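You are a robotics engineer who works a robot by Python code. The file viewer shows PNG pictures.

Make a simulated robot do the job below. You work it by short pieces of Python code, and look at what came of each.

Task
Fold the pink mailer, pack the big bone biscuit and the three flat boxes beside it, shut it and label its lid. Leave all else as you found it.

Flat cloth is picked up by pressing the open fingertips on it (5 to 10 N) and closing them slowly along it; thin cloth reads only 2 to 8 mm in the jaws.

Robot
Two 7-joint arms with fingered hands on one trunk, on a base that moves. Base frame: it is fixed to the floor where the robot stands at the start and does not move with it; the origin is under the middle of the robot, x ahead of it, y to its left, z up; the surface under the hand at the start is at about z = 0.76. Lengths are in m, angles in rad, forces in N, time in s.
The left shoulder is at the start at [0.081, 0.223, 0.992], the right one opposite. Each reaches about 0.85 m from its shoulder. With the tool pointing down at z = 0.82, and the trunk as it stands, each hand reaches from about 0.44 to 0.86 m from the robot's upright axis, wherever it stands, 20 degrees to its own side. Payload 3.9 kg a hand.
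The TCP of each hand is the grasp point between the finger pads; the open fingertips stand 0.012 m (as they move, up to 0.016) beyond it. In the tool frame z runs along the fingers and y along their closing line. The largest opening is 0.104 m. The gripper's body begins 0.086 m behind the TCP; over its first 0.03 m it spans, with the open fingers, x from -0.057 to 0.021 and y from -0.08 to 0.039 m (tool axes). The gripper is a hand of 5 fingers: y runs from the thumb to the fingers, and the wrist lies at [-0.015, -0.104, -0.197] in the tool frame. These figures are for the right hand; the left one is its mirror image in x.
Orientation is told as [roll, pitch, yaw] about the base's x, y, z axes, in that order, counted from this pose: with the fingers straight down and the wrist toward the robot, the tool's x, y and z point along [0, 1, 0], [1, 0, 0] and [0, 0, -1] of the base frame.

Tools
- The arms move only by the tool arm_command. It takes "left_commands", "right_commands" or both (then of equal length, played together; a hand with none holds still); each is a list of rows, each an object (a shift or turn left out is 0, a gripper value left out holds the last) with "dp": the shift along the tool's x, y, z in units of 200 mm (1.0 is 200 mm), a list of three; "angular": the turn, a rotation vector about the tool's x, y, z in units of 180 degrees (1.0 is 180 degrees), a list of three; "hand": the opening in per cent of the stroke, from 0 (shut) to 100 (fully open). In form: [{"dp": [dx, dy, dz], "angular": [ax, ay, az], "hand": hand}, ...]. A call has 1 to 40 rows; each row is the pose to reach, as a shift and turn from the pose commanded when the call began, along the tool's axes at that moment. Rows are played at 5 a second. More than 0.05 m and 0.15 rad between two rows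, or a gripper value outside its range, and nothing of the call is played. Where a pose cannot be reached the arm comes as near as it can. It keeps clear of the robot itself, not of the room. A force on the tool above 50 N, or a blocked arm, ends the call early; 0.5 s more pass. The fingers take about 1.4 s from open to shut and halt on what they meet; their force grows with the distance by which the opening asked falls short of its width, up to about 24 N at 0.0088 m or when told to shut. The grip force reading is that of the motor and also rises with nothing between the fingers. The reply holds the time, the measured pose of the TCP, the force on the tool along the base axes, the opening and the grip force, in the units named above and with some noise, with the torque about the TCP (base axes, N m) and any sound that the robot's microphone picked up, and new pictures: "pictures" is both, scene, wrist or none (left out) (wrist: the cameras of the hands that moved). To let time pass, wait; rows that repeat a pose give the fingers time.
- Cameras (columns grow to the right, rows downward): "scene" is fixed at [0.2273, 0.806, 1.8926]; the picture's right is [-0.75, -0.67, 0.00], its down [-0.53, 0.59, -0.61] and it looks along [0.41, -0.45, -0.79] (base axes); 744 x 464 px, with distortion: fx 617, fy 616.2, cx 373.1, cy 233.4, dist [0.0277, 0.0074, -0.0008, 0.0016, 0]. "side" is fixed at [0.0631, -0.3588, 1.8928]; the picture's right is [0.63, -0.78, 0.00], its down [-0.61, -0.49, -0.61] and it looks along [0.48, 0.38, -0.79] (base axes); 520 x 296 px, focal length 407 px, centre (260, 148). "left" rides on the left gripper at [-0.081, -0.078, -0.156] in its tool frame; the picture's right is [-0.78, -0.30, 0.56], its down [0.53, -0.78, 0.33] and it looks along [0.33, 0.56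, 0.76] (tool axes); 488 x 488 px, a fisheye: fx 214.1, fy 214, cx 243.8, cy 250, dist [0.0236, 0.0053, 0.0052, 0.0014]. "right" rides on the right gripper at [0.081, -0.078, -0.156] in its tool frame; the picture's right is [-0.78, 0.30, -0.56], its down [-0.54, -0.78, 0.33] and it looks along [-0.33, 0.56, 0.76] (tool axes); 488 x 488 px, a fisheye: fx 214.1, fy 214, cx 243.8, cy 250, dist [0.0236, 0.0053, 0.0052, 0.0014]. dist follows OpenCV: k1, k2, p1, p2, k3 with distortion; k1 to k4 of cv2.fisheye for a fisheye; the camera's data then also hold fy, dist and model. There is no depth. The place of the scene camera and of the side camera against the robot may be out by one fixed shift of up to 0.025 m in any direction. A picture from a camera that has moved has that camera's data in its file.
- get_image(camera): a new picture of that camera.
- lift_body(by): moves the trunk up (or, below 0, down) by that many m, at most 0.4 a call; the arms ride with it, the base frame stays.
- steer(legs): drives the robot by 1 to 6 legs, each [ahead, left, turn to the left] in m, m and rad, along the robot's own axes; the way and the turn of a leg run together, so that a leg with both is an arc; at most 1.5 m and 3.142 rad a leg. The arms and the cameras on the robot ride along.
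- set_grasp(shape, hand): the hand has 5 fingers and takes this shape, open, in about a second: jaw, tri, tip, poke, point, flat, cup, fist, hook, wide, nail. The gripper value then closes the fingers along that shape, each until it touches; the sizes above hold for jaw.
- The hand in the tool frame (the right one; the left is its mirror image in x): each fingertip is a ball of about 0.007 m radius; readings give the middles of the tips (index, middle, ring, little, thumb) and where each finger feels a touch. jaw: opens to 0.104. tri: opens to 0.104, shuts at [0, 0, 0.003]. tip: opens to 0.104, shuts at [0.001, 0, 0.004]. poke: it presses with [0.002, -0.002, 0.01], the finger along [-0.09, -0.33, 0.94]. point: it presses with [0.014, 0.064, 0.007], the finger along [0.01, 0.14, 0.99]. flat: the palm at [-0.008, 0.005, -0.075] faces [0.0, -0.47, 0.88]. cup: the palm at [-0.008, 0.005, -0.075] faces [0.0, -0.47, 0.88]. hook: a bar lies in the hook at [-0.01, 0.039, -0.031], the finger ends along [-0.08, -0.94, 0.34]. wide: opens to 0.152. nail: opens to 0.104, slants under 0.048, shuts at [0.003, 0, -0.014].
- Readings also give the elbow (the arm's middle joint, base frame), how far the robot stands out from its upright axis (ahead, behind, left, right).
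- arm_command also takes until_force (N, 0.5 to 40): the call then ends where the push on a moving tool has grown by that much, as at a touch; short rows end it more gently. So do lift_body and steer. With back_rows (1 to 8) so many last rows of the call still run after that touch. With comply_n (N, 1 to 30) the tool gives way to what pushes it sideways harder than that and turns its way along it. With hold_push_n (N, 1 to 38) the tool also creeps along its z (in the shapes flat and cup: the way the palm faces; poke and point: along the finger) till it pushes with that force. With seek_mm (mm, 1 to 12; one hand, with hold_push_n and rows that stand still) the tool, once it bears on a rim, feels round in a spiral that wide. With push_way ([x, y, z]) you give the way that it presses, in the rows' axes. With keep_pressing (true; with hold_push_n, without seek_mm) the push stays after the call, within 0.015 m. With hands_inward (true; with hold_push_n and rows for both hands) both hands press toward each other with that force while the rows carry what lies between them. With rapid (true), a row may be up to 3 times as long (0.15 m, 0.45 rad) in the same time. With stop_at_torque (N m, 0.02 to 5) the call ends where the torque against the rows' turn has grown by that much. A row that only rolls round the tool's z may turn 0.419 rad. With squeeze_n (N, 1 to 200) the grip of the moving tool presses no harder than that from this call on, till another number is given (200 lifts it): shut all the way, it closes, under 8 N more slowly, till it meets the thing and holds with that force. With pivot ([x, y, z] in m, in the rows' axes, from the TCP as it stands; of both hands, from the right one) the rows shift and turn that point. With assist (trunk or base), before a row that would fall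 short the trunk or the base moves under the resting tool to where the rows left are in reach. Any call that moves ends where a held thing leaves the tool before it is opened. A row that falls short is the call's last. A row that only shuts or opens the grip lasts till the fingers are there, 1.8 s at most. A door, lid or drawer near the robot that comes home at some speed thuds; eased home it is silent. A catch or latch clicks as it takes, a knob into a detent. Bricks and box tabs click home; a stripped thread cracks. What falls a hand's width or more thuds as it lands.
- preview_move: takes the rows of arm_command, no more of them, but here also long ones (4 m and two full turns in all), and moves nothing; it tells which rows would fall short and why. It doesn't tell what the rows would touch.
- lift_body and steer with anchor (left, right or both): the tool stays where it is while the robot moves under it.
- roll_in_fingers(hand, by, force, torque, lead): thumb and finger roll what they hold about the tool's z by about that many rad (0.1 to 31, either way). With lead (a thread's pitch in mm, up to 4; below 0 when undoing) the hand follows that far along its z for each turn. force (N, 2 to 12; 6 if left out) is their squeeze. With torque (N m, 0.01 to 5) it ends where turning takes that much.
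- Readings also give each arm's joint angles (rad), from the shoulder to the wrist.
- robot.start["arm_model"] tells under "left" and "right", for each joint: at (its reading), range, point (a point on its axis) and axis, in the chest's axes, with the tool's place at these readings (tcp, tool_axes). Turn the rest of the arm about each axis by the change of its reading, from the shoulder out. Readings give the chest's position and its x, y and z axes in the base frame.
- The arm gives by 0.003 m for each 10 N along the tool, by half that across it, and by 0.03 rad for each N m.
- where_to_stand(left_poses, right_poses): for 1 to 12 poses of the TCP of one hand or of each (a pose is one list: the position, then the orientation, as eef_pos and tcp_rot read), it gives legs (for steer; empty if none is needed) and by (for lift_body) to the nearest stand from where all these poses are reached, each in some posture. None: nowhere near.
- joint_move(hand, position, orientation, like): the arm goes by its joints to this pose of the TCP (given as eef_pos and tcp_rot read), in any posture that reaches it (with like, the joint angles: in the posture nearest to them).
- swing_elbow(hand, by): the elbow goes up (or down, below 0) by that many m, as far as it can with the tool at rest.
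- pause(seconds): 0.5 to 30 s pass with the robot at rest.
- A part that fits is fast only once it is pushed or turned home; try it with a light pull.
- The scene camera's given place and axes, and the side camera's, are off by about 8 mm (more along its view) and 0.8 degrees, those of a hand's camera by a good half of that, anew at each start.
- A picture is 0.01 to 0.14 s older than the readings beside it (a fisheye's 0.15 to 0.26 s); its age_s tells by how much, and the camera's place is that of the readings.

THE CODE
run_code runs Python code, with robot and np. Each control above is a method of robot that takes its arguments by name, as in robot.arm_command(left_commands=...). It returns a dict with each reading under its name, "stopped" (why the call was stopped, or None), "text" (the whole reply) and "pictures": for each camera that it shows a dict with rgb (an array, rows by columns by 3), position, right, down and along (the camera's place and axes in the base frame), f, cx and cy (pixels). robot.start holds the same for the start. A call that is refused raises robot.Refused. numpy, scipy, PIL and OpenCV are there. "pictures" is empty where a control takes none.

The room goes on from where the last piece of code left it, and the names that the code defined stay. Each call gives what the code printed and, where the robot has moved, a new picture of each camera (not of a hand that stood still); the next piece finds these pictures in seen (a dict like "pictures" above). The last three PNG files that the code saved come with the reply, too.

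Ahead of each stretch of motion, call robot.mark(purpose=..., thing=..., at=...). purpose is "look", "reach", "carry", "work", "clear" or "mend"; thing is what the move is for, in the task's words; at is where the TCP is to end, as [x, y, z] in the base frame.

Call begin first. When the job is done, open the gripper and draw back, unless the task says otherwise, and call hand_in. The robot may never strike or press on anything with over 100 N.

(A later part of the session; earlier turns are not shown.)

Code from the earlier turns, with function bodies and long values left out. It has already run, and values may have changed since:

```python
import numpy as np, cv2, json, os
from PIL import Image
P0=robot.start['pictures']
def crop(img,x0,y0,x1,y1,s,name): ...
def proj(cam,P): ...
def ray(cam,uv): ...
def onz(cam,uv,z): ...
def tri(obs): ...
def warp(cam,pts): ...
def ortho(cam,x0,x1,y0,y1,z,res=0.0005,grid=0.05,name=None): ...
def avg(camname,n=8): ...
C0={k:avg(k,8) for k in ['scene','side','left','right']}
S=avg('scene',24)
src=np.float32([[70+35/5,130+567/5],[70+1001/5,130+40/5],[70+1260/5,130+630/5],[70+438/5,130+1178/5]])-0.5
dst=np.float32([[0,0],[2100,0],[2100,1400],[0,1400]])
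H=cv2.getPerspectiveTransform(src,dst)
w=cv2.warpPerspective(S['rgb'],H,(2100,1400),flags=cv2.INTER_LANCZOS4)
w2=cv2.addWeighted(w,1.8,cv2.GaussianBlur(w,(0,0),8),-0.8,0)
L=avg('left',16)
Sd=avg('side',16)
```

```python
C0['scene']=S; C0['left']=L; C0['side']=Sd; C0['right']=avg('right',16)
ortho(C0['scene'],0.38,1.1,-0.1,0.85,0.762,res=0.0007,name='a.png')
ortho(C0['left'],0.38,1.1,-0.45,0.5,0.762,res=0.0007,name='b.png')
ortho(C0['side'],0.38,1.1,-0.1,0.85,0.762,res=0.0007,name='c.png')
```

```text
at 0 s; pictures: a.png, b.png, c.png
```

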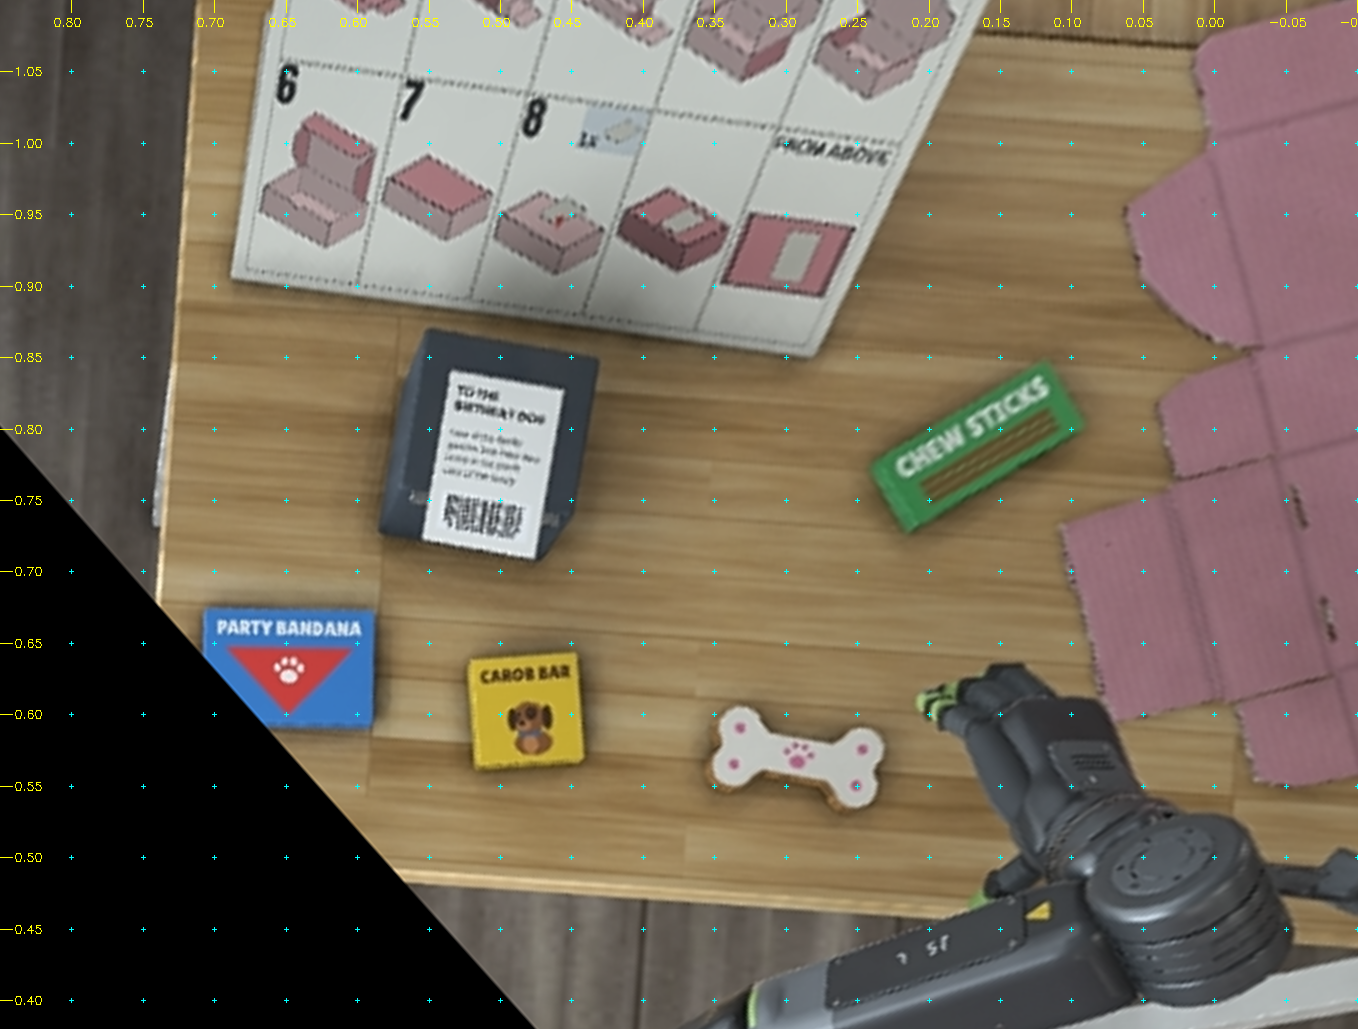

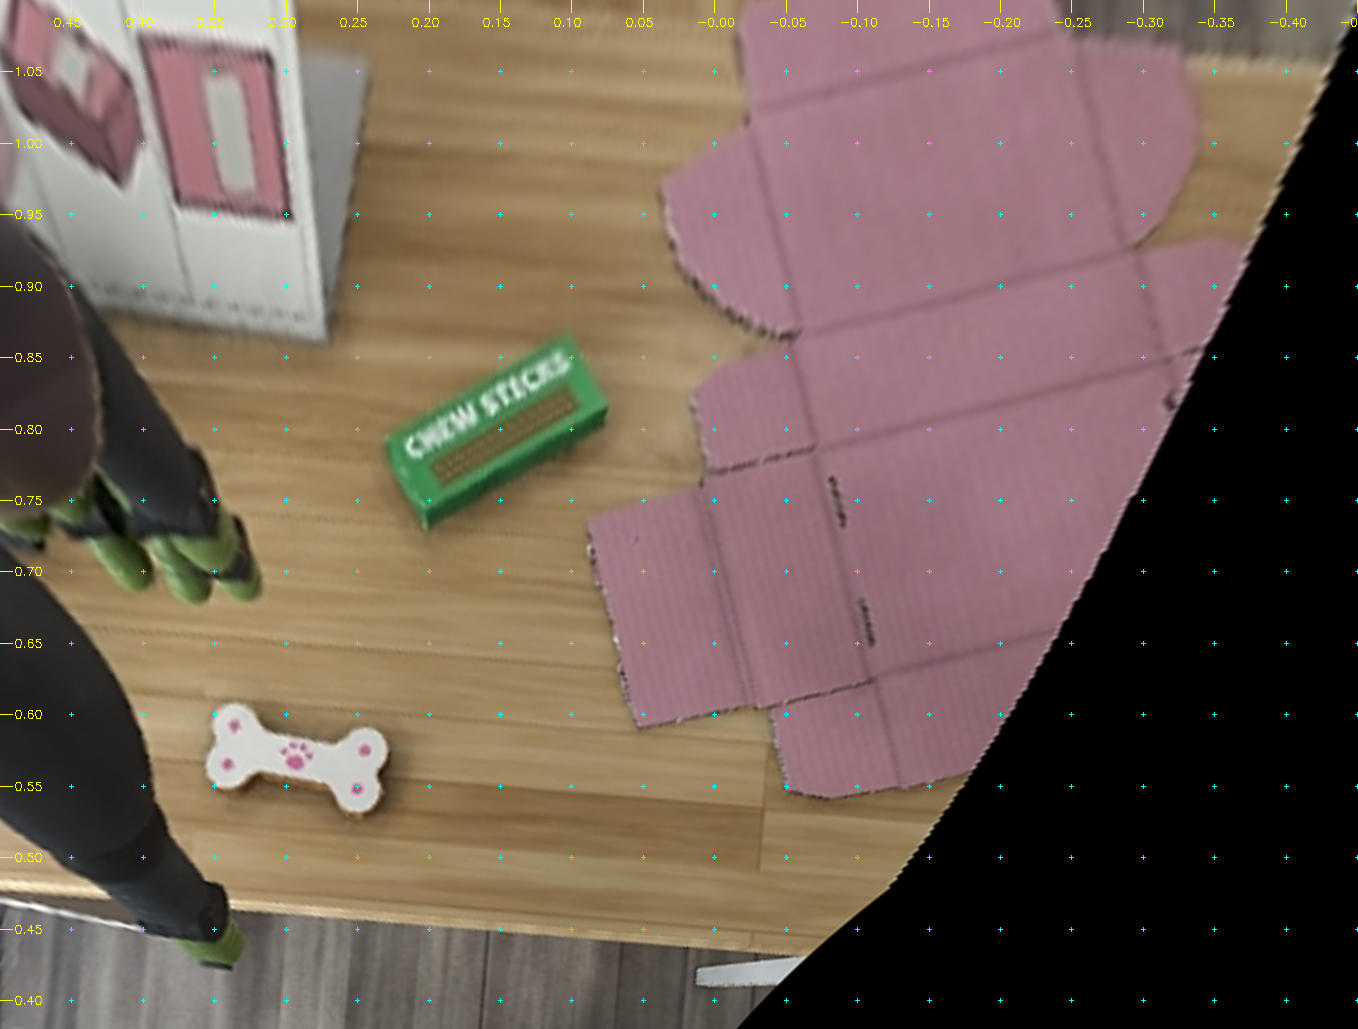

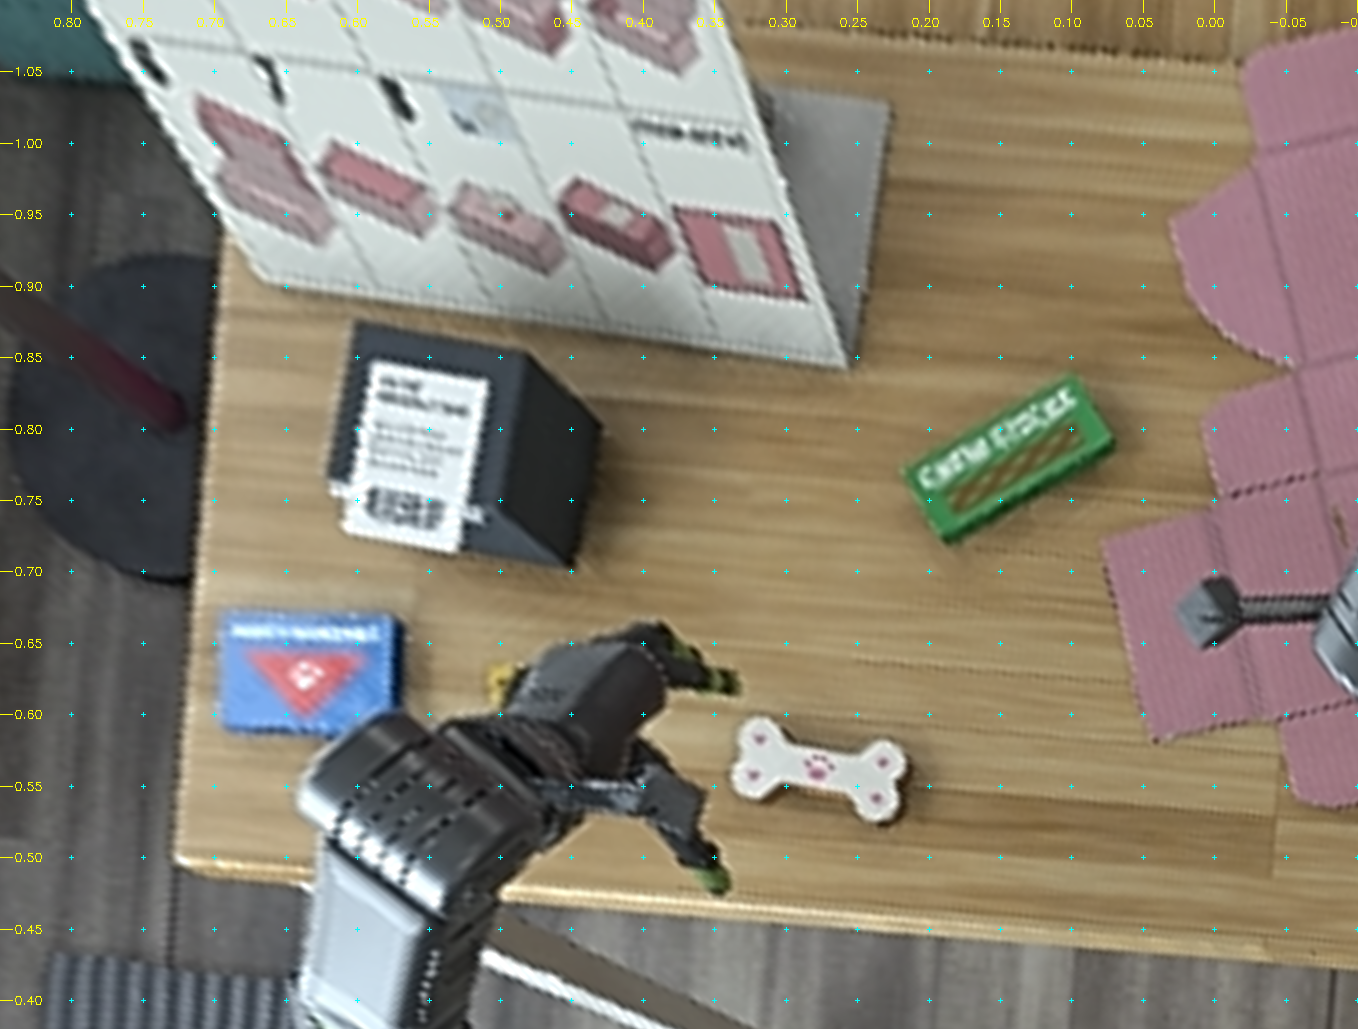

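```python
from scipy.spatial.transform import Rotation as Rot
R0=np.array([[0,1,0],[1,0,0],[0,0,-1.]]).T
def Rt(rpy): return Rot.from_euler('xyz',rpy).as_matrix()@R0
def rpy_of(R): return Rot.from_matrix(R@R0.T).as_euler('xyz')
def tips(r,h):
    return np.array(r[h+'_eef_pos'])+np.array(r[h+'_fingertips'])@Rt(r[h+'_tcp_rot']).T
rs=[robot.get_image(camera='side') for _ in range(10)]
print(rs[0].keys())
st=robot.start
def zoomtile(cam,uv,half=14,s=12,marks=()):
    u0=int(round(uv[0]))-half; v0=int(round(uv[1]))-half
    im=cv2.copyMakeBorder(cam['rgb'],100,100,100,100,cv2.BORDER_CONSTANT)[v0+100:v0+100+2*half,u0+100:u0+100+2*half]
    im=cv2.resize(im,None,fx=s,fy=s,interpolation=cv2.INTER_CUBIC)
    for m in marks:
        cv2.drawMarker(im,(int((m[0]-u0+0.5)*s),int((m[1]-v0+0.5)*s)),(255,0,0),cv2.MARKER_CROSS,12,1)
    cv2.putText(im,'%d,%d'%(u0,v0),(2,14),0,0.5,(255,255,0),1)
    return im
tl=[]
for cn,h,i in [('scene','right',0),('scene','right',4),('scene','left',0),('scene','left',4),('side','left',0),('side','left',4),('right','right',0),('right','right',4),('left','left',0),('left','left',4),('right','right',2),('left','left',2)]:
    T=tips(st,h); uv=proj(C0[cn],T); tl.append(zoomtile(C0[cn],uv[i],marks=uv)); print(cn,h,i,uv[i].round(1))
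Image.fromarray(np.vstack([np.hstack(tl[i:i+4]) for i in (0,4,8)])).save('a.png')
```

```text
dict_keys(['stopped', 'text', 'taken', 'pictures'])
scene right 0 [538.3 132.5]
scene right 4 [588.1 156.1]
scene left 0 [447.  282.1]
scene left 4 [498.6 321.1]
side left 0 [200.1 145.2]
side left 4 [170.1 169.2]
right right 0 [251.8 237.9]
right right 4 [217.1 354.1]
left left 0 [235.  238.3]
left left 4 [270.  351.1]
right right 2 [277.6 253.5]
left left 2 [209.5 253.2]
at 0 s; pictures: a.png
```

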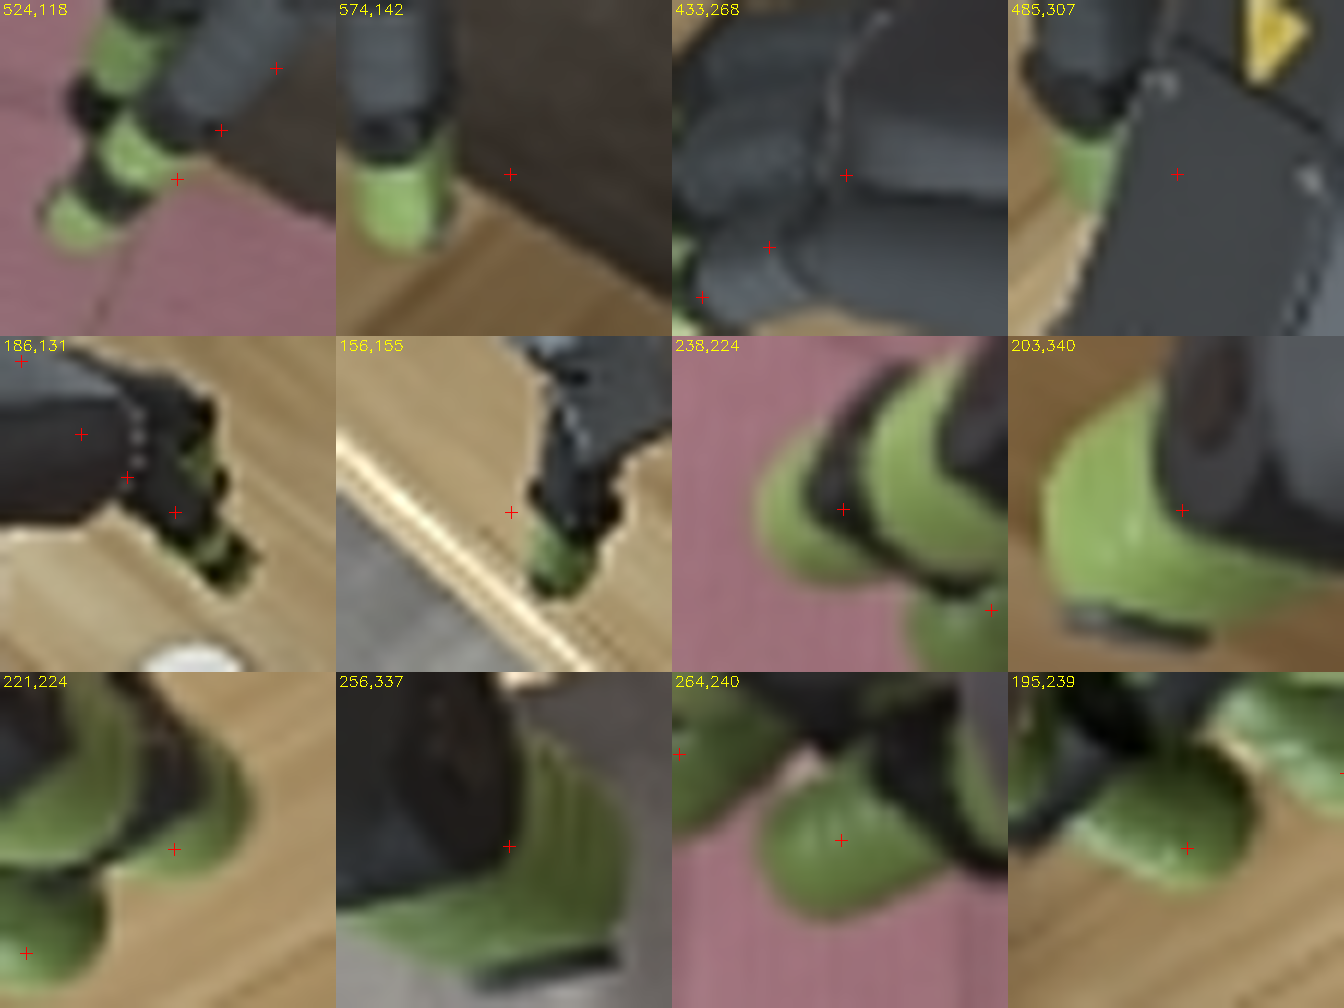

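```python
from scipy.optimize import least_squares
def o2p(cam,c,r,x1,y1,res,z=0.762): return proj(cam,[x1-r*res,y1-c*res,z])
s1={'A':dict(scene=(84,636),right=(105,645),side=(139,659)),'B':dict(scene=(160,911),right=(177,927),side=(217,940)),
'C':dict(scene=(385,541),right=(416,552),side=(447,564)),'D':dict(scene=(467,845),right=(494,860)),
'E':dict(scene=(419,610),right=(443,622),side=(477,635)),'F':dict(scene=(459,767),right=(484,783)),
'G':dict(scene=(858,492),side=(926,522)),'H':dict(scene=(901,648),right=(941,671),side=(963,682)),
'I':dict(scene=(925,722),right=(962,742),side=(990,754)),'J':dict(scene=(851,416),side=(917,448)),
'K':dict(scene=(175,189),right=(206,192),side=(237,208)),'M':dict(scene=(1158,349),side=(1226,381)),
'N':dict(scene=(358,993),right=(379,1012),side=(415,1017)),'O':dict(scene=(509,986),right=(531,1009),side=(567,1017)),
'P':dict(scene=(1130,30),side=(1214,62)),'Q':dict(scene=(365,386),right=(394,394),side=(428,413)),
'R':dict(scene=(782,274),right=(829,293),side=(865,303)),'T':dict(scene=(1046,1247),right=(1085,1283))}
OB={k:{c:o2p(C0[c],*p,1.05,0.15,0.0005) for c,p in v.items()} for k,v in s1.items()}
s2={'A':dict(left=(587,520)),'B':dict(left=(640,728)),'C':dict(left=(817,448)),'D':dict(left=(874,680)),'E':dict(left=(837,502)),'F':dict(left=(867,622)),'K':dict(left=(662,187)),'N':dict(left=(788,793)),'O':dict(left=(902,788)),'Q':dict(left=(801,333)),'R':dict(left=(1130,250)),
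'b1':dict(scene=(740,727),left=(235,725),side=(760,738)),'b2':dict(scene=(734,764),left=(228,764),side=(753,775)),'b3':dict(scene=(862,749),left=(364,750),side=(883,762)),'b4':dict(scene=(856,786),left=(357,789),side=(877,798)),
'c1':dict(scene=(814,356),left=(327,341),side=(850,368)),'c2':dict(scene=(232,277),side=(266,281)),
'l1':dict(scene=(450,371),side=(372,362)),'l2':dict(scene=(564,389),side=(489,380)),'l3':dict(scene=(536,558),side=(459,553)),'l4':dict(scene=(423,539),side=(342,531))}
for k,v in s2.items():
    for c,p in v.items(): OB.setdefault(k,{})[c]=o2p(C0[c],*p,1.1,0.5 if c=='left' else 0.85,0.0007)
OB['c3']=dict(scene=np.array([70+1001/5-.5,130+40/5-.5]),left=np.array([80+594/7-.5,80+47/7-.5]),side=np.array([120+1055/6-.5,312/6-.5]))
OB['c4']=dict(scene=np.array([70+35/5-.5,130+567/5-.5]),left=np.array([80+45/7-.5,80+722/7-.5]),side=np.array([120+583/6-.5,0/6-.5]))
TR=tips(st,'right'); TL=tips(st,'left')
KN=[('scene',TR[0],(530.2,135.4),1),('scene',TR[4],(579.25,158.8),1),('side',TL[0],(204.25,149.6),1),('side',TL[4],(174.2,173.8),1),
('right',TR[0],(250.8,238.2),1.5),('right',TR[2],(276.7,254.2),1.5),('left',TL[0],(235.3,234.6),1.5),('left',TL[2],(209.25,250.7),1.5)]
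names=['scene','side','left','right']
def corr(cam,p):
    # p: shift (camera axes) and rotation (camera axes)
    M=np.array([cam['right'],cam['down'],cam['along']]).T
    U,_,Vt=np.linalg.svd(M); M=U@Vt
    M2=M@Rot.from_rotvec(p[3:]).as_matrix()
    c=dict(cam); c['position']=np.asarray(cam['position'])+M@p[:3]; c['right'],c['down'],c['along']=M2.T; return c
keys=list(OB); flat=[k for k in keys if len(k)==1 and k not in 'PT']
X0=np.array([tri([(C0[c],uv) for c,uv in OB[k].items()])[0] for k in keys])
def resid(v,show=False):
    cs={n:corr(C0[n],v[6*i:6*i+6]) for i,n in enumerate(names)}
    zt=v[24]; sh=v[25:28]; X=v[28:].reshape(-1,3); r=[]
    for k,x in zip(keys,X):
        for c,uv in OB[k].items():
            e=proj(cs[c],x)-uv; r+=list(e/0.5)
            if show and np.abs(e).max()>0.9: print(k,c,e.round(1))
        if k in flat: r.append((x[2]-zt)/0.001)
        if k in 'PT': r.append((x[2]-zt+0.003)/0.001)
    for c,x,uv,s in KN:
        e=proj(cs[c],x)-np.array(uv); r+=list(e/s)
        if show: print('tip',c,e.round(1))
    for i,n in enumerate(names):
        p=v[6*i:6*i+6]
        if i<2: r+=list((cs[n]['position']-C0[n]['position']-sh)/0.007)+list(p[3:]/0.01)
        else: r+=list(p[:3]/0.003)+list(p[3:]/0.007)
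    r+=list(sh/0.012); r.append((zt-0.763)/0.008)
    return np.array(r)
sol=least_squares(resid,np.r_[np.zeros(24),0.763,0,0,0,X0.ravel()],x_scale=0.01)
resid(sol.x,True); print(sol.cost, sol.x[:24].reshape(4,6).round(4), sol.x[24:28].round(4))
CORR={n:sol.x[6*i:6*i+6].copy() for i,n in enumerate(names)}
PX={k:x for k,x in zip(keys,sol.x[28:].reshape(-1,3))}
for k in keys: print(k,PX[k].round(4))
```

```text
tip scene [-0.   0.3]
tip scene [-0.3 -0.1]
tip side [0.2 0.4]
tip side [0.5 0.3]
tip right [0.3 0.1]
tip right [ 0.1 -0.2]
tip left [-0.3  0.9]
tip left [-0.2  0. ]
22.379859270817324 [[-0.0032 -0.0021 -0.0207  0.0026  0.0094  0.0072]
 [-0.0126 -0.0136 -0.004   0.0011  0.0001 -0.0027]
 [ 0.0012  0.0006  0.0045 -0.0096 -0.006   0.0011]
 [ 0.0006  0.0013 -0.0017  0.0072  0.0001 -0.0021]] [ 0.7664 -0.0027  0.0108  0.0125]
A [0.7253 0.0979 0.7665]
B [0.5852 0.0606 0.7663]
C [ 0.7728 -0.0563  0.7664]
D [ 0.6184 -0.0965  0.7663]
E [ 0.7371 -0.0709  0.7668]
F [ 0.6571 -0.0915  0.7665]
G [ 0.7948 -0.2969  0.7664]
H [ 0.7143 -0.317   0.7668]
I [ 0.6783 -0.3291  0.7665]
J [ 0.8327 -0.2927  0.7666]
K [0.9516 0.0491 0.7664]
M [ 0.8656 -0.4486  0.7669]
N [ 0.543  -0.0399  0.7661]
O [ 0.5453 -0.1158  0.7666]
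P [ 1.0302 -0.4416  0.7634]
Q [ 0.8506 -0.0456  0.7666]
R [ 0.9062 -0.2634  0.7653]
T [ 0.4106 -0.3921  0.7635]
b1 [0.5815 0.3316 0.7766]
b2 [0.5556 0.3361 0.7767]
b3 [0.5651 0.2459 0.7767]
b4 [0.5394 0.2503 0.7766]
c1 [0.8453 0.2736 0.7691]
c2 [0.9056 0.6844 0.7692]
l1 [0.7987 0.549  0.8415]
l2 [0.7872 0.473  0.8399]
l3 [0.6749 0.4929 0.8397]
l4 [0.6875 0.5682 0.8417]
c3 [0.9918 0.2527 1.0269]
c4 [1.0494 0.6638 1.0292]
at 0 s; pictures: none, as the robot has not moved
```

```python
def cal(cam,n): return corr(cam,CORR[n])
CC={n:cal(C0[n],n) for n in names}
ctr=(PX['C']+PX['D']+PX['I']+PX['J'])/4
d=(PX['C']-PX['J'])+(PX['D']-PX['I'])+(PX['A']-PX['M'])
BY=np.arctan2(d[1],d[0])-np.pi/2
print(ctr,np.degrees(BY))
def Rz(a): return Rot.from_euler('z',a).as_matrix()
class Fr:
    def __init__(s,o,yaw): s.o=np.array(o,float); s.yaw=yaw; s.R=Rz(yaw)
    def w(s,p): return np.asarray(p,float)@s.R.T+s.o
    def l(s,p): return (np.asarray(p,float)-s.o)@s.R
B=Fr([ctr[0],ctr[1],0.7635],BY)
def orthoF(cam,F,x0,x1,y0,y1,z,res=0.0005,grid=0.05,name=None):
    xs=np.arange(x1,x0,-res); ys=np.arange(y1,y0,-res)
    X,Y=np.meshgrid(xs,ys,indexing='ij')
    im=np.ascontiguousarray(warp(cam,F.w(np.stack([X,Y,np.full_like(X,z)],-1))))
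    if grid:
        for x in np.arange(np.ceil(x0/grid)*grid,x1,grid):
            r=int(round((x1-x)/res)); cv2.putText(im,'%.2f'%x,(2,r+4),0,0.4,(255,255,0),1)
            for y in np.arange(np.ceil(y0/grid)*grid,y1,grid):
                c=int(round((y1-y)/res)); cv2.drawMarker(im,(c,r),(0,255,255),cv2.MARKER_CROSS,5,1)
        for y in np.arange(np.ceil(y0/grid)*grid,y1,grid):
            c=int(round((y1-y)/res)); cv2.putText(im,'%.2f'%y,(c-18,14),0,0.4,(255,255,0),1)
    if name: Image.fromarray(im).save(name)
    return im
orthoF(CC['scene'],B,-0.2,0.42,-0.32,0.32,0.003,name='a.png')
orthoF(CC['right'],B,-0.2,0.2,-0.05,0.32,0.003,res=0.0003,name='b.png')
orthoF(CC['side'],B,-0.2,0.42,-0.32,0.32,0.003,name='c.png')
```

```text
[ 0.72555032 -0.19364221  0.76645632] 14.358998963336381
at 0 s; pictures: a.png, b.png, c.png
```

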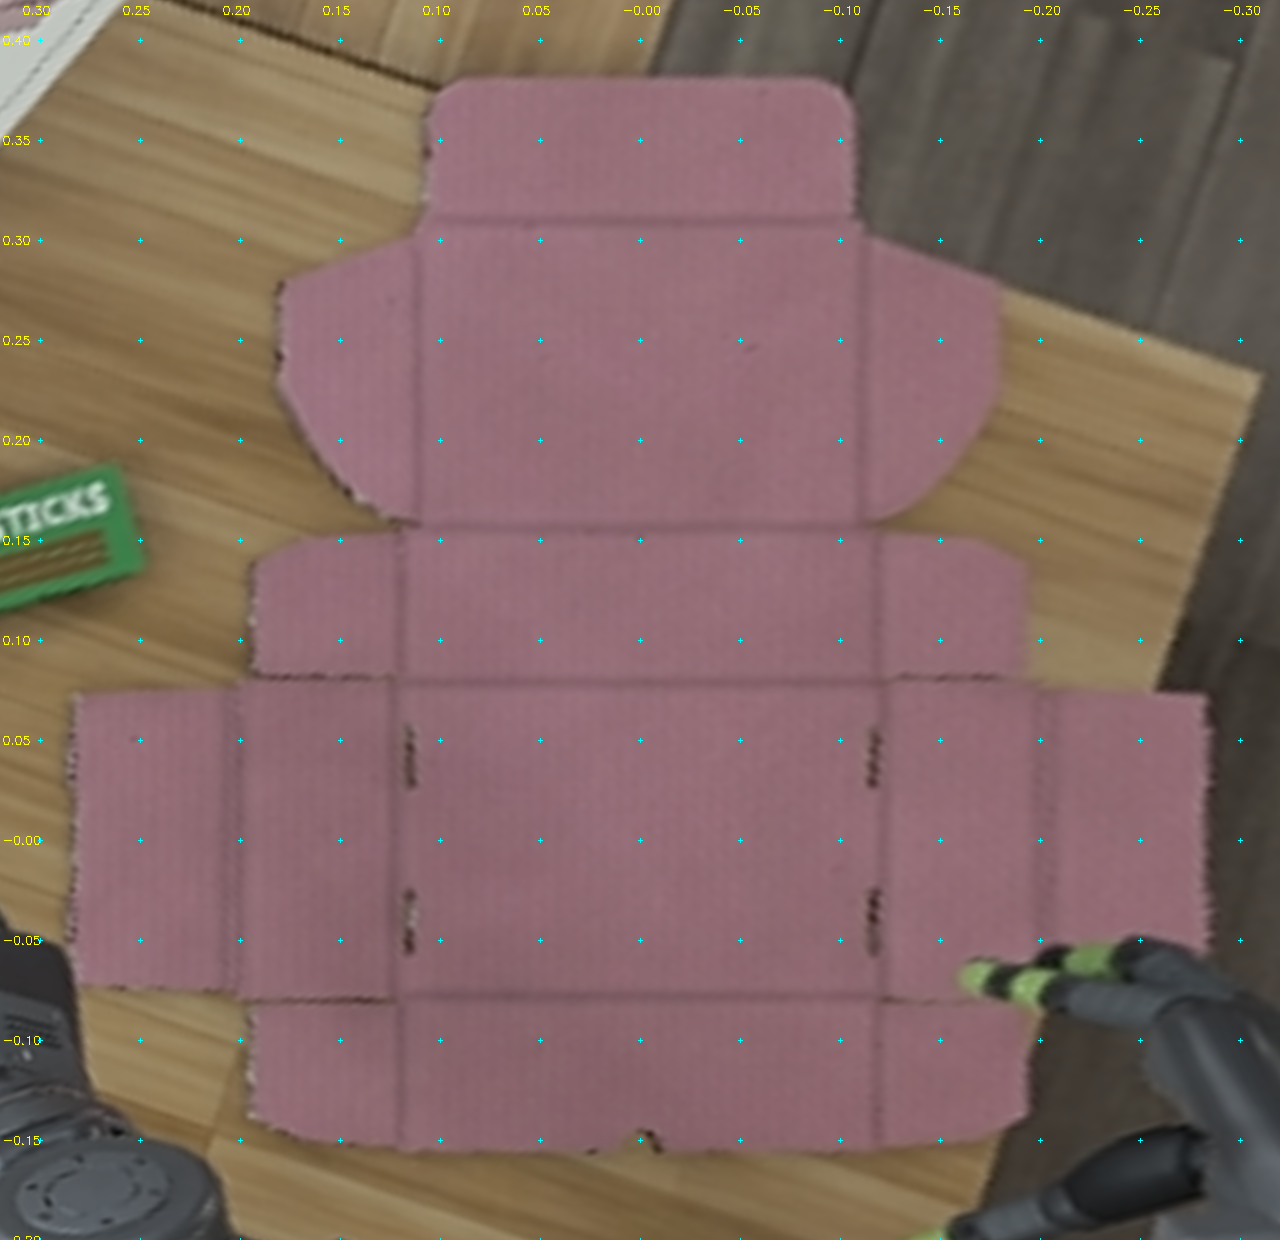

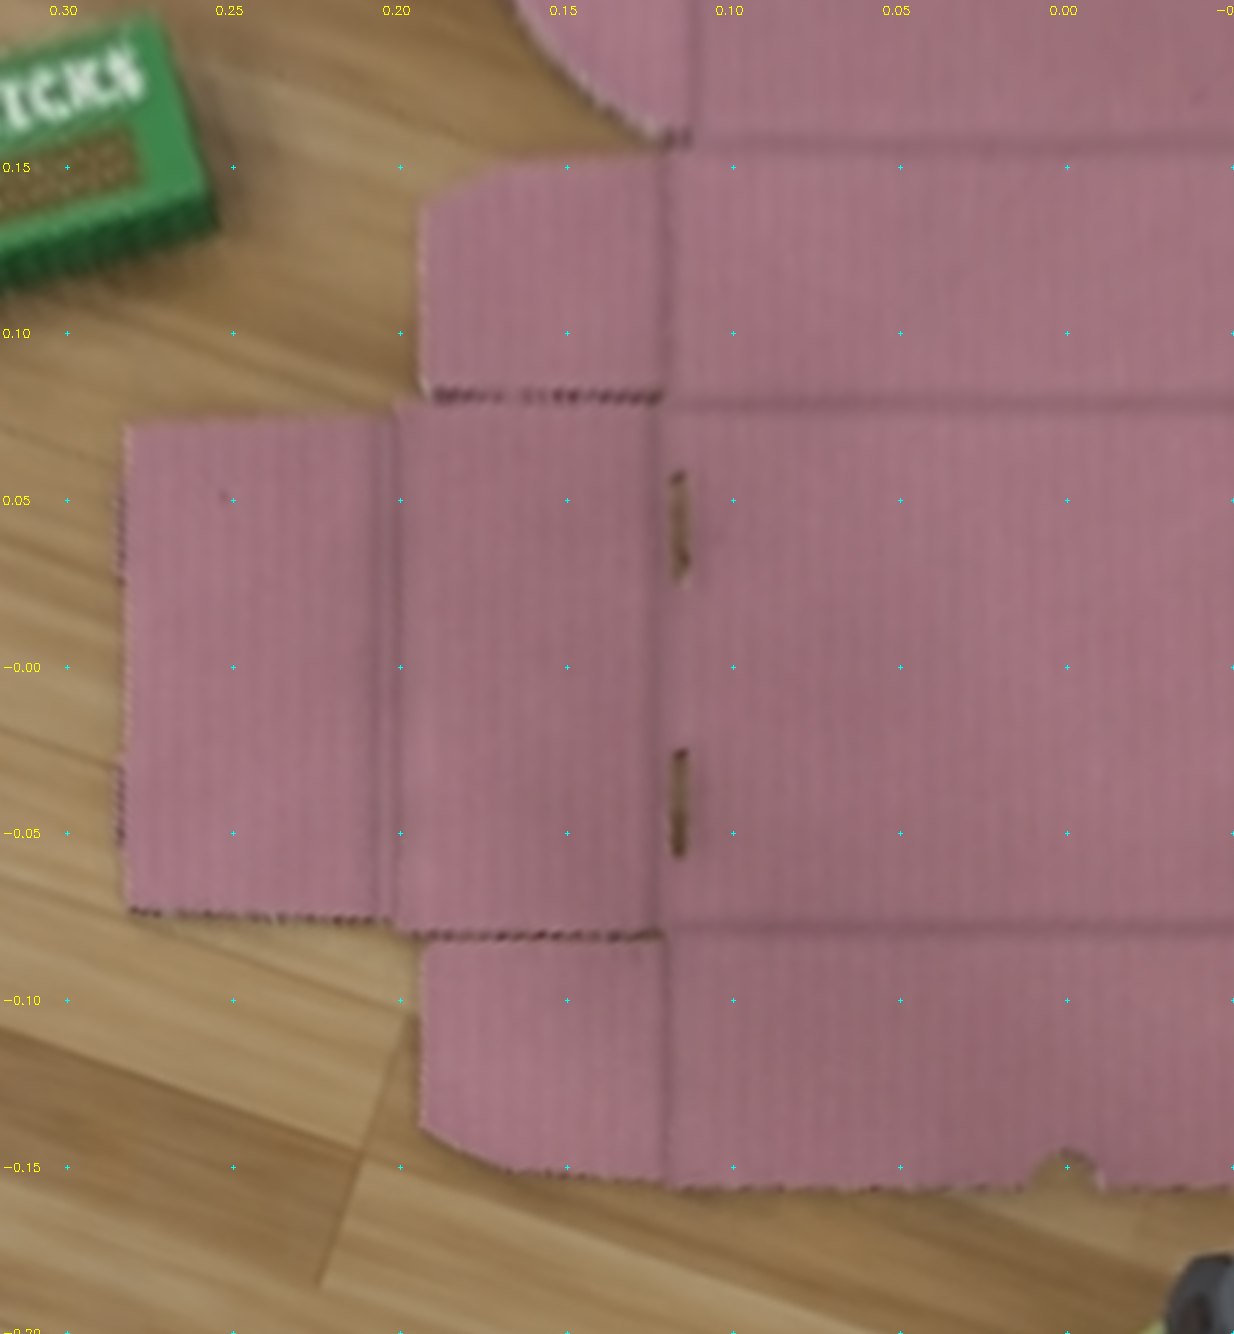

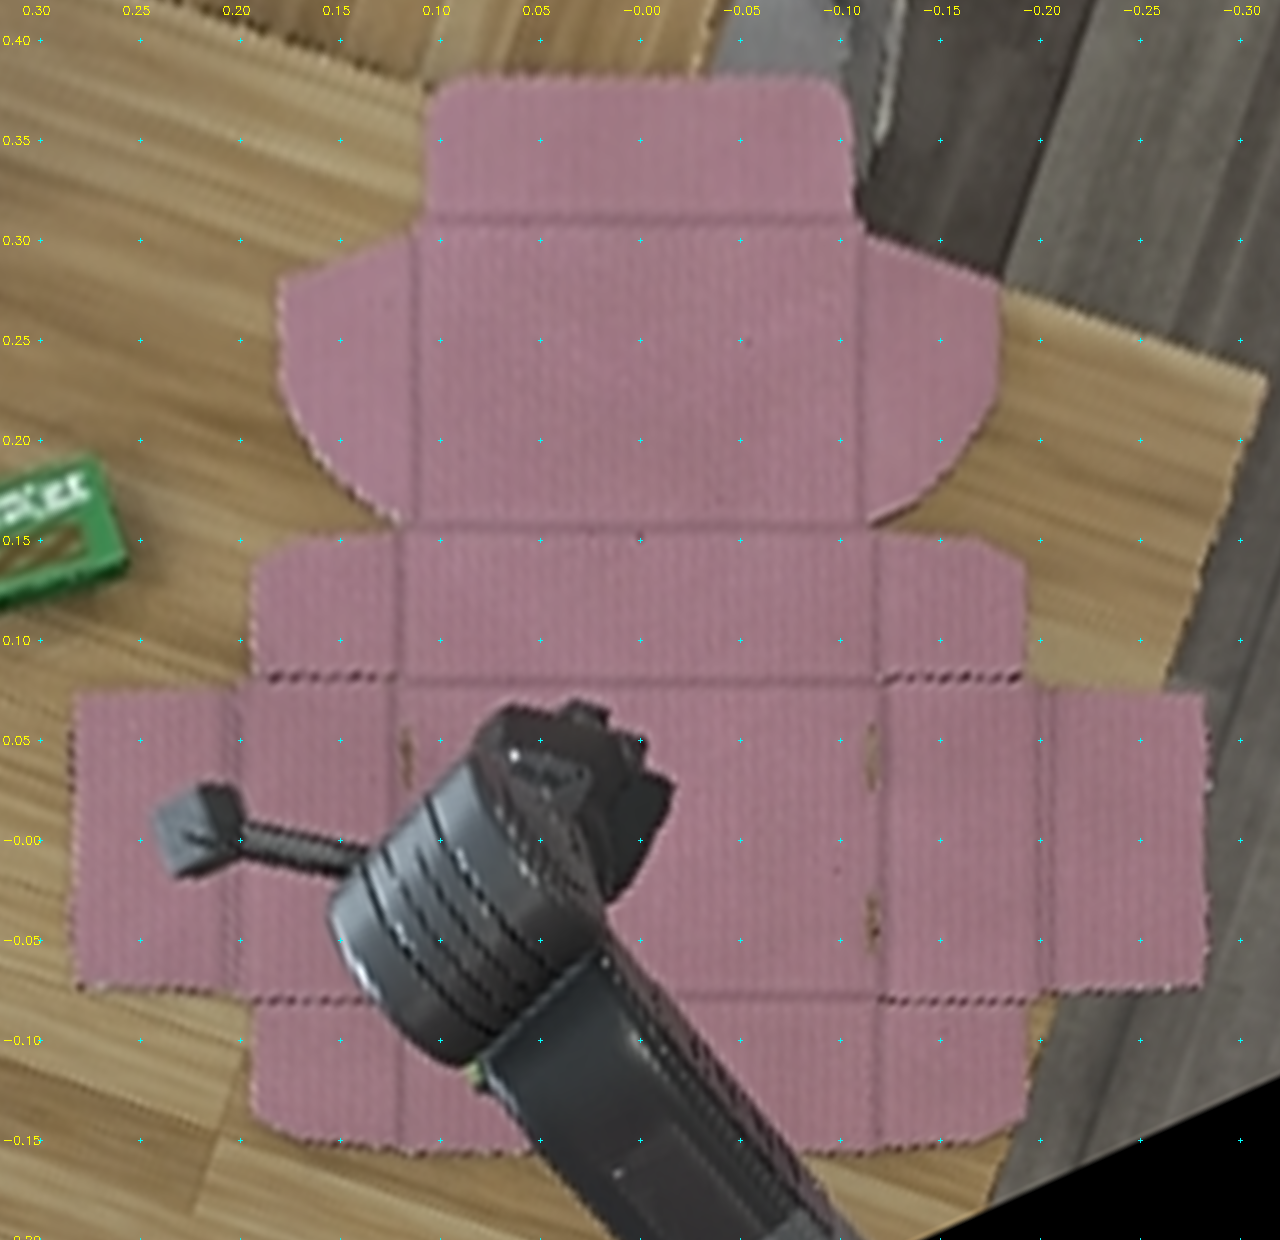

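```python
print('leg foot',onz(CC['scene'],(548,338),0.0), 'leg', onz(CC['side'],(155,215),0.0))
a=orthoF(CC['right'],Fr([0,0,0],0),-0.1,0.9,-0.7,0.7,0.2,res=0.002,grid=0.1)
b=orthoF(CC['left'],Fr([0,0,0],0),-0.1,0.9,-0.7,0.7,0.2,res=0.002,grid=0.1)
c=orthoF(CC['scene'],Fr([0,0,0],0),-0.1,0.9,-0.7,0.7,0.0,res=0.002,grid=0.1)
d=orthoF(CC['side'],Fr([0,0,0],0),-0.1,0.9,-0.7,0.7,0.0,res=0.002,grid=0.1)
Image.fromarray(np.vstack([np.hstack([a,b]),np.hstack([c,d])])).save('a.png')
print(robot.start['text'])
print([m for m in dir(robot) if not m.startswith('_')])
r=robot.preview_move(left_commands=[dict(dp=[0,0,0.2])]); print(r)
```

```text
leg foot [ 0.43375474 -0.3528342   0.        ] leg [0.5253023 0.7359079 0.       ]
time: 0.0
left_eef_pos: [0.4804, 0.2588, 0.9421]
left_tcp_rot: [0.0, 0.002, 0.001]
left_contact_force: [0.1, 0.0, 0.2]
left_moment: [-0.04, 0.01, 0.0]
left_finger_gap: 0.1038
left_finger_force: 0.0
left_shape: jaw
left_fingertips: [[-0.0058, 0.0584, 0.0035], [0.0119, 0.0594, 0.0042], [0.028, 0.0601, 0.0002], [0.043, 0.0576, -0.0195], [-0.0005, -0.0589, 0.0025]]
left_joint angles: [1.422, 0.873, -0.478, 2.166, 1.133, -2.012, 0.841]
left_elbow: [0.2889, 0.4671, 0.9246]
right_eef_pos: [0.564, -0.1824, 0.9605]
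right_tcp_rot: [0.0, 0.002, -0.001]
right_contact_force: [0.4, 0.0, 0.7]
right_moment: [0.01, -0.02, 0.01]
right_finger_gap: 0.1036
right_finger_force: 0.1
right_shape: jaw
right_fingertips: [[0.0062, 0.0581, 0.0031], [-0.0114, 0.0598, 0.0043], [-0.0278, 0.0595, 0.0003], [-0.0423, 0.0567, -0.0192], [0.0, -0.0593, 0.0018]]
right_joint angles: [1.761, 0.695, -0.929, 1.843, -2.053, 1.826, -2.231]
right_elbow: [0.3426, -0.42, 0.9886]
trunk travel left (down, up): [-0.125, 0.266]
robot x, y, heading: [0.0002, -0.0002, 0.002]
stands out: [0.641, 0.439, 0.548, 0.499]
chest position: [0.045, 0.0008, 1.0013]
chest axes: [[0.9679, -0.0001, -0.2513], [0.0, 1.0, -0.0004], [0.2513, 0.0003, 0.9679]]
['Refused', 'start']
{'stopped': None, 'text': 'every row is in reach\nleft fingertips at the last pose, as now bent (base frame): [[0.537, 0.253, 0.9], [0.538, 0.27, 0.899], [0.539, 0.287, 0.903], [0.536, 0.302, 0.922], [0.42, 0.259, 0.901]]', 'every row is in reach': '', 'left fingertips at the last pose, as now bent (base frame)': [[0.537, 0.253, 0.9], [0.538, 0.27, 0.899], [0.539, 0.287, 0.903], [0.536, 0.302, 0.922], [0.42, 0.259, 0.901]], 'pictures': {}}
at 0 s; pictures: scene, side, a.png
```

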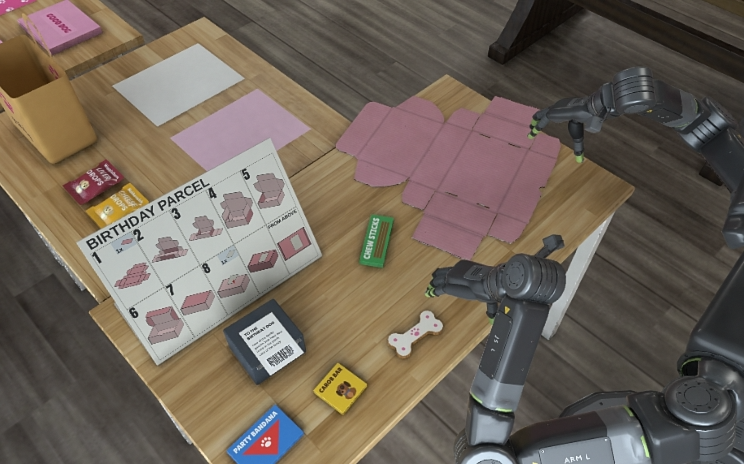

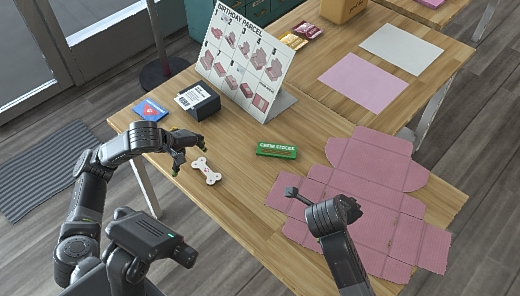

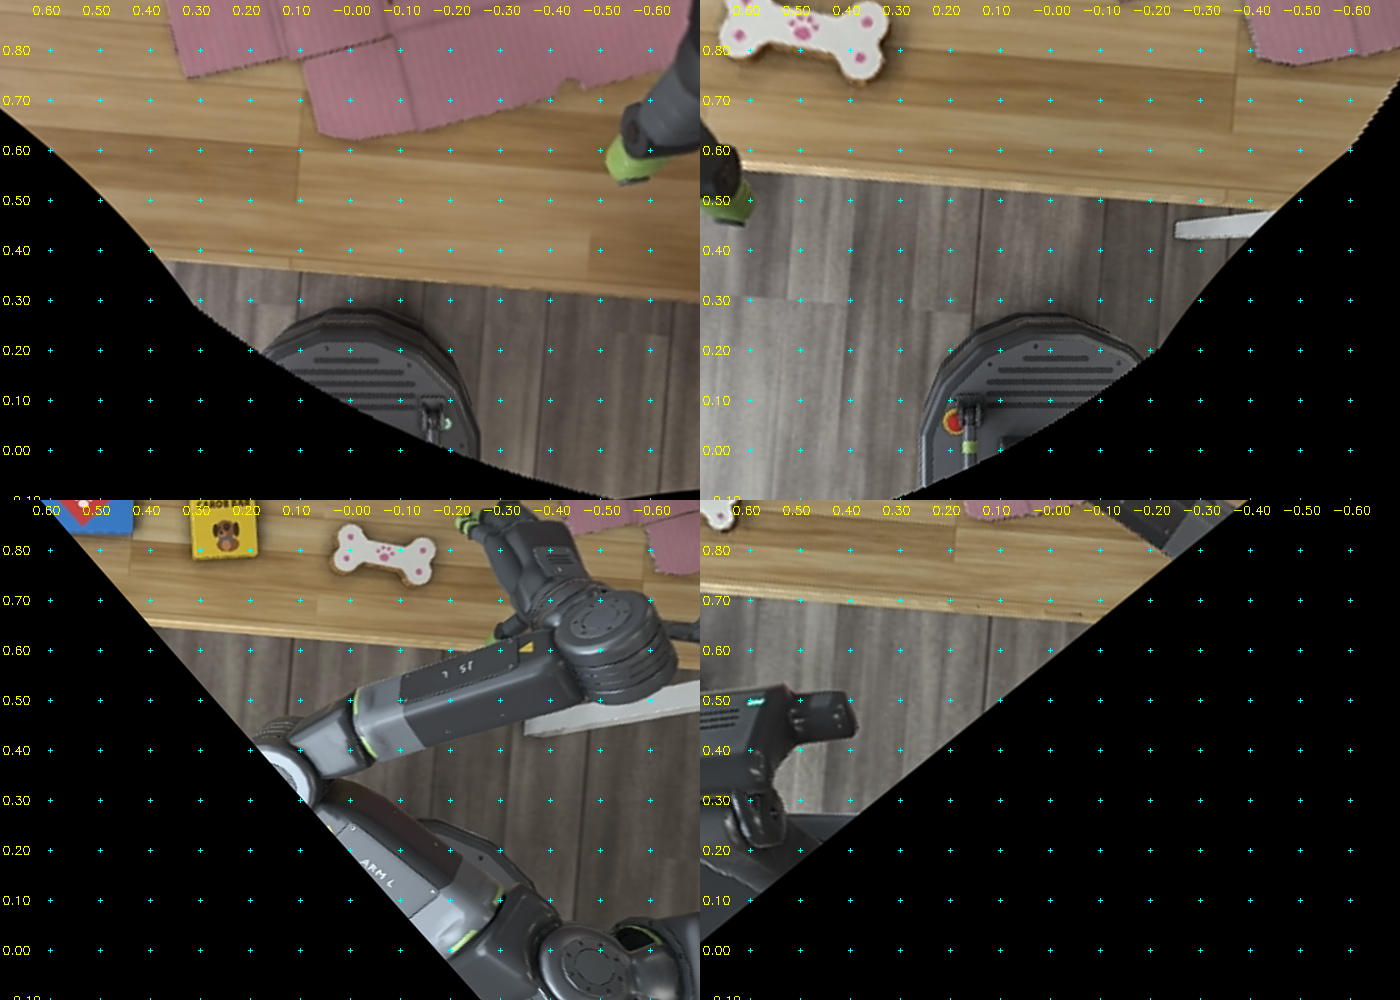

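```python
AM=robot.start['arm_model']
def fk(h,q,chest):
    m=AM[h]; R=np.eye(3); t=np.zeros(3); pts=[]; axs=[]
    for i in range(7):
        p=np.array(m['point'][i]); a=np.array(m['axis'][i]); a=a/np.linalg.norm(a)
        pts.append(R@p+t); axs.append(R@a)
        th=q[i]-m['at'][i]; K=np.array([[0,-a[2],a[1]],[a[2],0,-a[0]],[-a[1],a[0],0]])
        Ri=np.eye(3)+np.sin(th)*K+(1-np.cos(th))*K@K
        t=R@(p-Ri@p)+t; R=R@Ri
    cp,cR=chest
    return cR@(R@np.array(m['tcp'])+t)+cp, cR@R@np.array(m['tool_axes']).T, np.array(pts)@cR.T+cp, np.array(axs)@cR.T
def chest_of(r): return np.array(r['chest position']),np.array(r['chest axes']).T
def ik(h,p,R,chest,q0,it=80):
    lo,hi=np.array(AM[h]['range']).T; q=np.array(q0,float); mid=(lo+hi)/2; rg=(hi-lo)/2
    for k in range(it):
        pp,RR,pts,ax=fk(h,q,chest)
        e=np.r_[p-pp,0.25*Rot.from_matrix(R@RR.T).as_rotvec()]
        J=np.vstack([np.cross(ax,pp-pts).T,0.25*ax.T])
        Ji=J.T@np.linalg.inv(J@J.T+1e-4*np.eye(6))
        g=-0.15*((q-mid)/rg)**7
        dq=Ji@e+((np.eye(7)-Ji@J)@g if k<it-8 else 0)
        dq*=min(1,0.3/max(np.abs(dq).max(),1e-9)); q=np.clip(q+dq,lo,hi)
    pp,RR,pts,ax=fk(h,q,chest)
    return q,np.linalg.norm(p-pp),np.linalg.norm(Rot.from_matrix(R@RR.T).as_rotvec()),pts
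ch=chest_of(st)
for h in ['left','right']:
    p,R,pts,ax=fk(h,st[h+'_joint angles'],ch); print(p.round(3),pts.round(3))
def Ro(yaw=0,tilt=0,roll=0,F=None):
    # yaw about vertical (deg); tilt>0: fingers point away from the wrist (wrist lower); roll about the horizontal pointing direction
    y=np.radians(yaw)+(F.yaw if F is not None else 0)
    return Rz(y)@Rot.from_euler('x',np.radians(roll)).as_matrix()@Rot.from_euler('y',-np.radians(tilt)).as_matrix()@R0
print(Ro(0,30).round(2))
def pose6(p,R): return list(map(float,p))+list(map(float,rpy_of(R)))
LP=[pose6(B.w([0,0.3,0.02]),Ro(-90,15,F=B)),pose6(B.w([0,0.12,0.04]),Ro(-90,0,F=B)),pose6(B.w([-0.14,0.05,0.02]),Ro(0,15,F=B)),pose6(B.w([0.12,0.2,0.02]),Ro(-90,15,F=B))]
RP=[pose6(B.w([0,-0.3,0.02]),Ro(90,15,F=B)),pose6(B.w([0,-0.12,0.04]),Ro(90,0,F=B)),pose6(B.w([0,-0.05,0.02]),Ro(60,0,F=B))]
print(robot.where_to_stand(left_poses=LP,right_poses=RP))
```

```text
[0.478 0.259 0.943] [[0.081 0.154 0.992]
 [0.081 0.223 0.992]
 [0.139 0.299 0.967]
 [0.288 0.469 0.924]
 [0.327 0.413 0.995]
 [0.373 0.274 1.14 ]
 [0.406 0.274 1.096]]
[ 0.563 -0.183  0.962] [[ 0.081 -0.153  0.992]
 [ 0.081 -0.223  0.992]
 [ 0.156 -0.286  0.988]
 [ 0.343 -0.42   0.988]
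 [ 0.392 -0.355  1.044]
 [ 0.458 -0.198  1.159]
 [ 0.492 -0.198  1.115]]
[[ 0.    0.87  0.5 ]
 [ 1.    0.    0.  ]
 [ 0.    0.5  -0.87]]
{'stopped': None, 'text': 'legs: [[0.15, -0.3, 0.0], [0.0, 0.0, 0.262]]\nby: -0.1', 'legs': [[0.15, -0.3, 0.0], [0.0, 0.0, 0.262]], 'by': -0.1, 'pictures': {}}
at 0 s; pictures: scene, side
```

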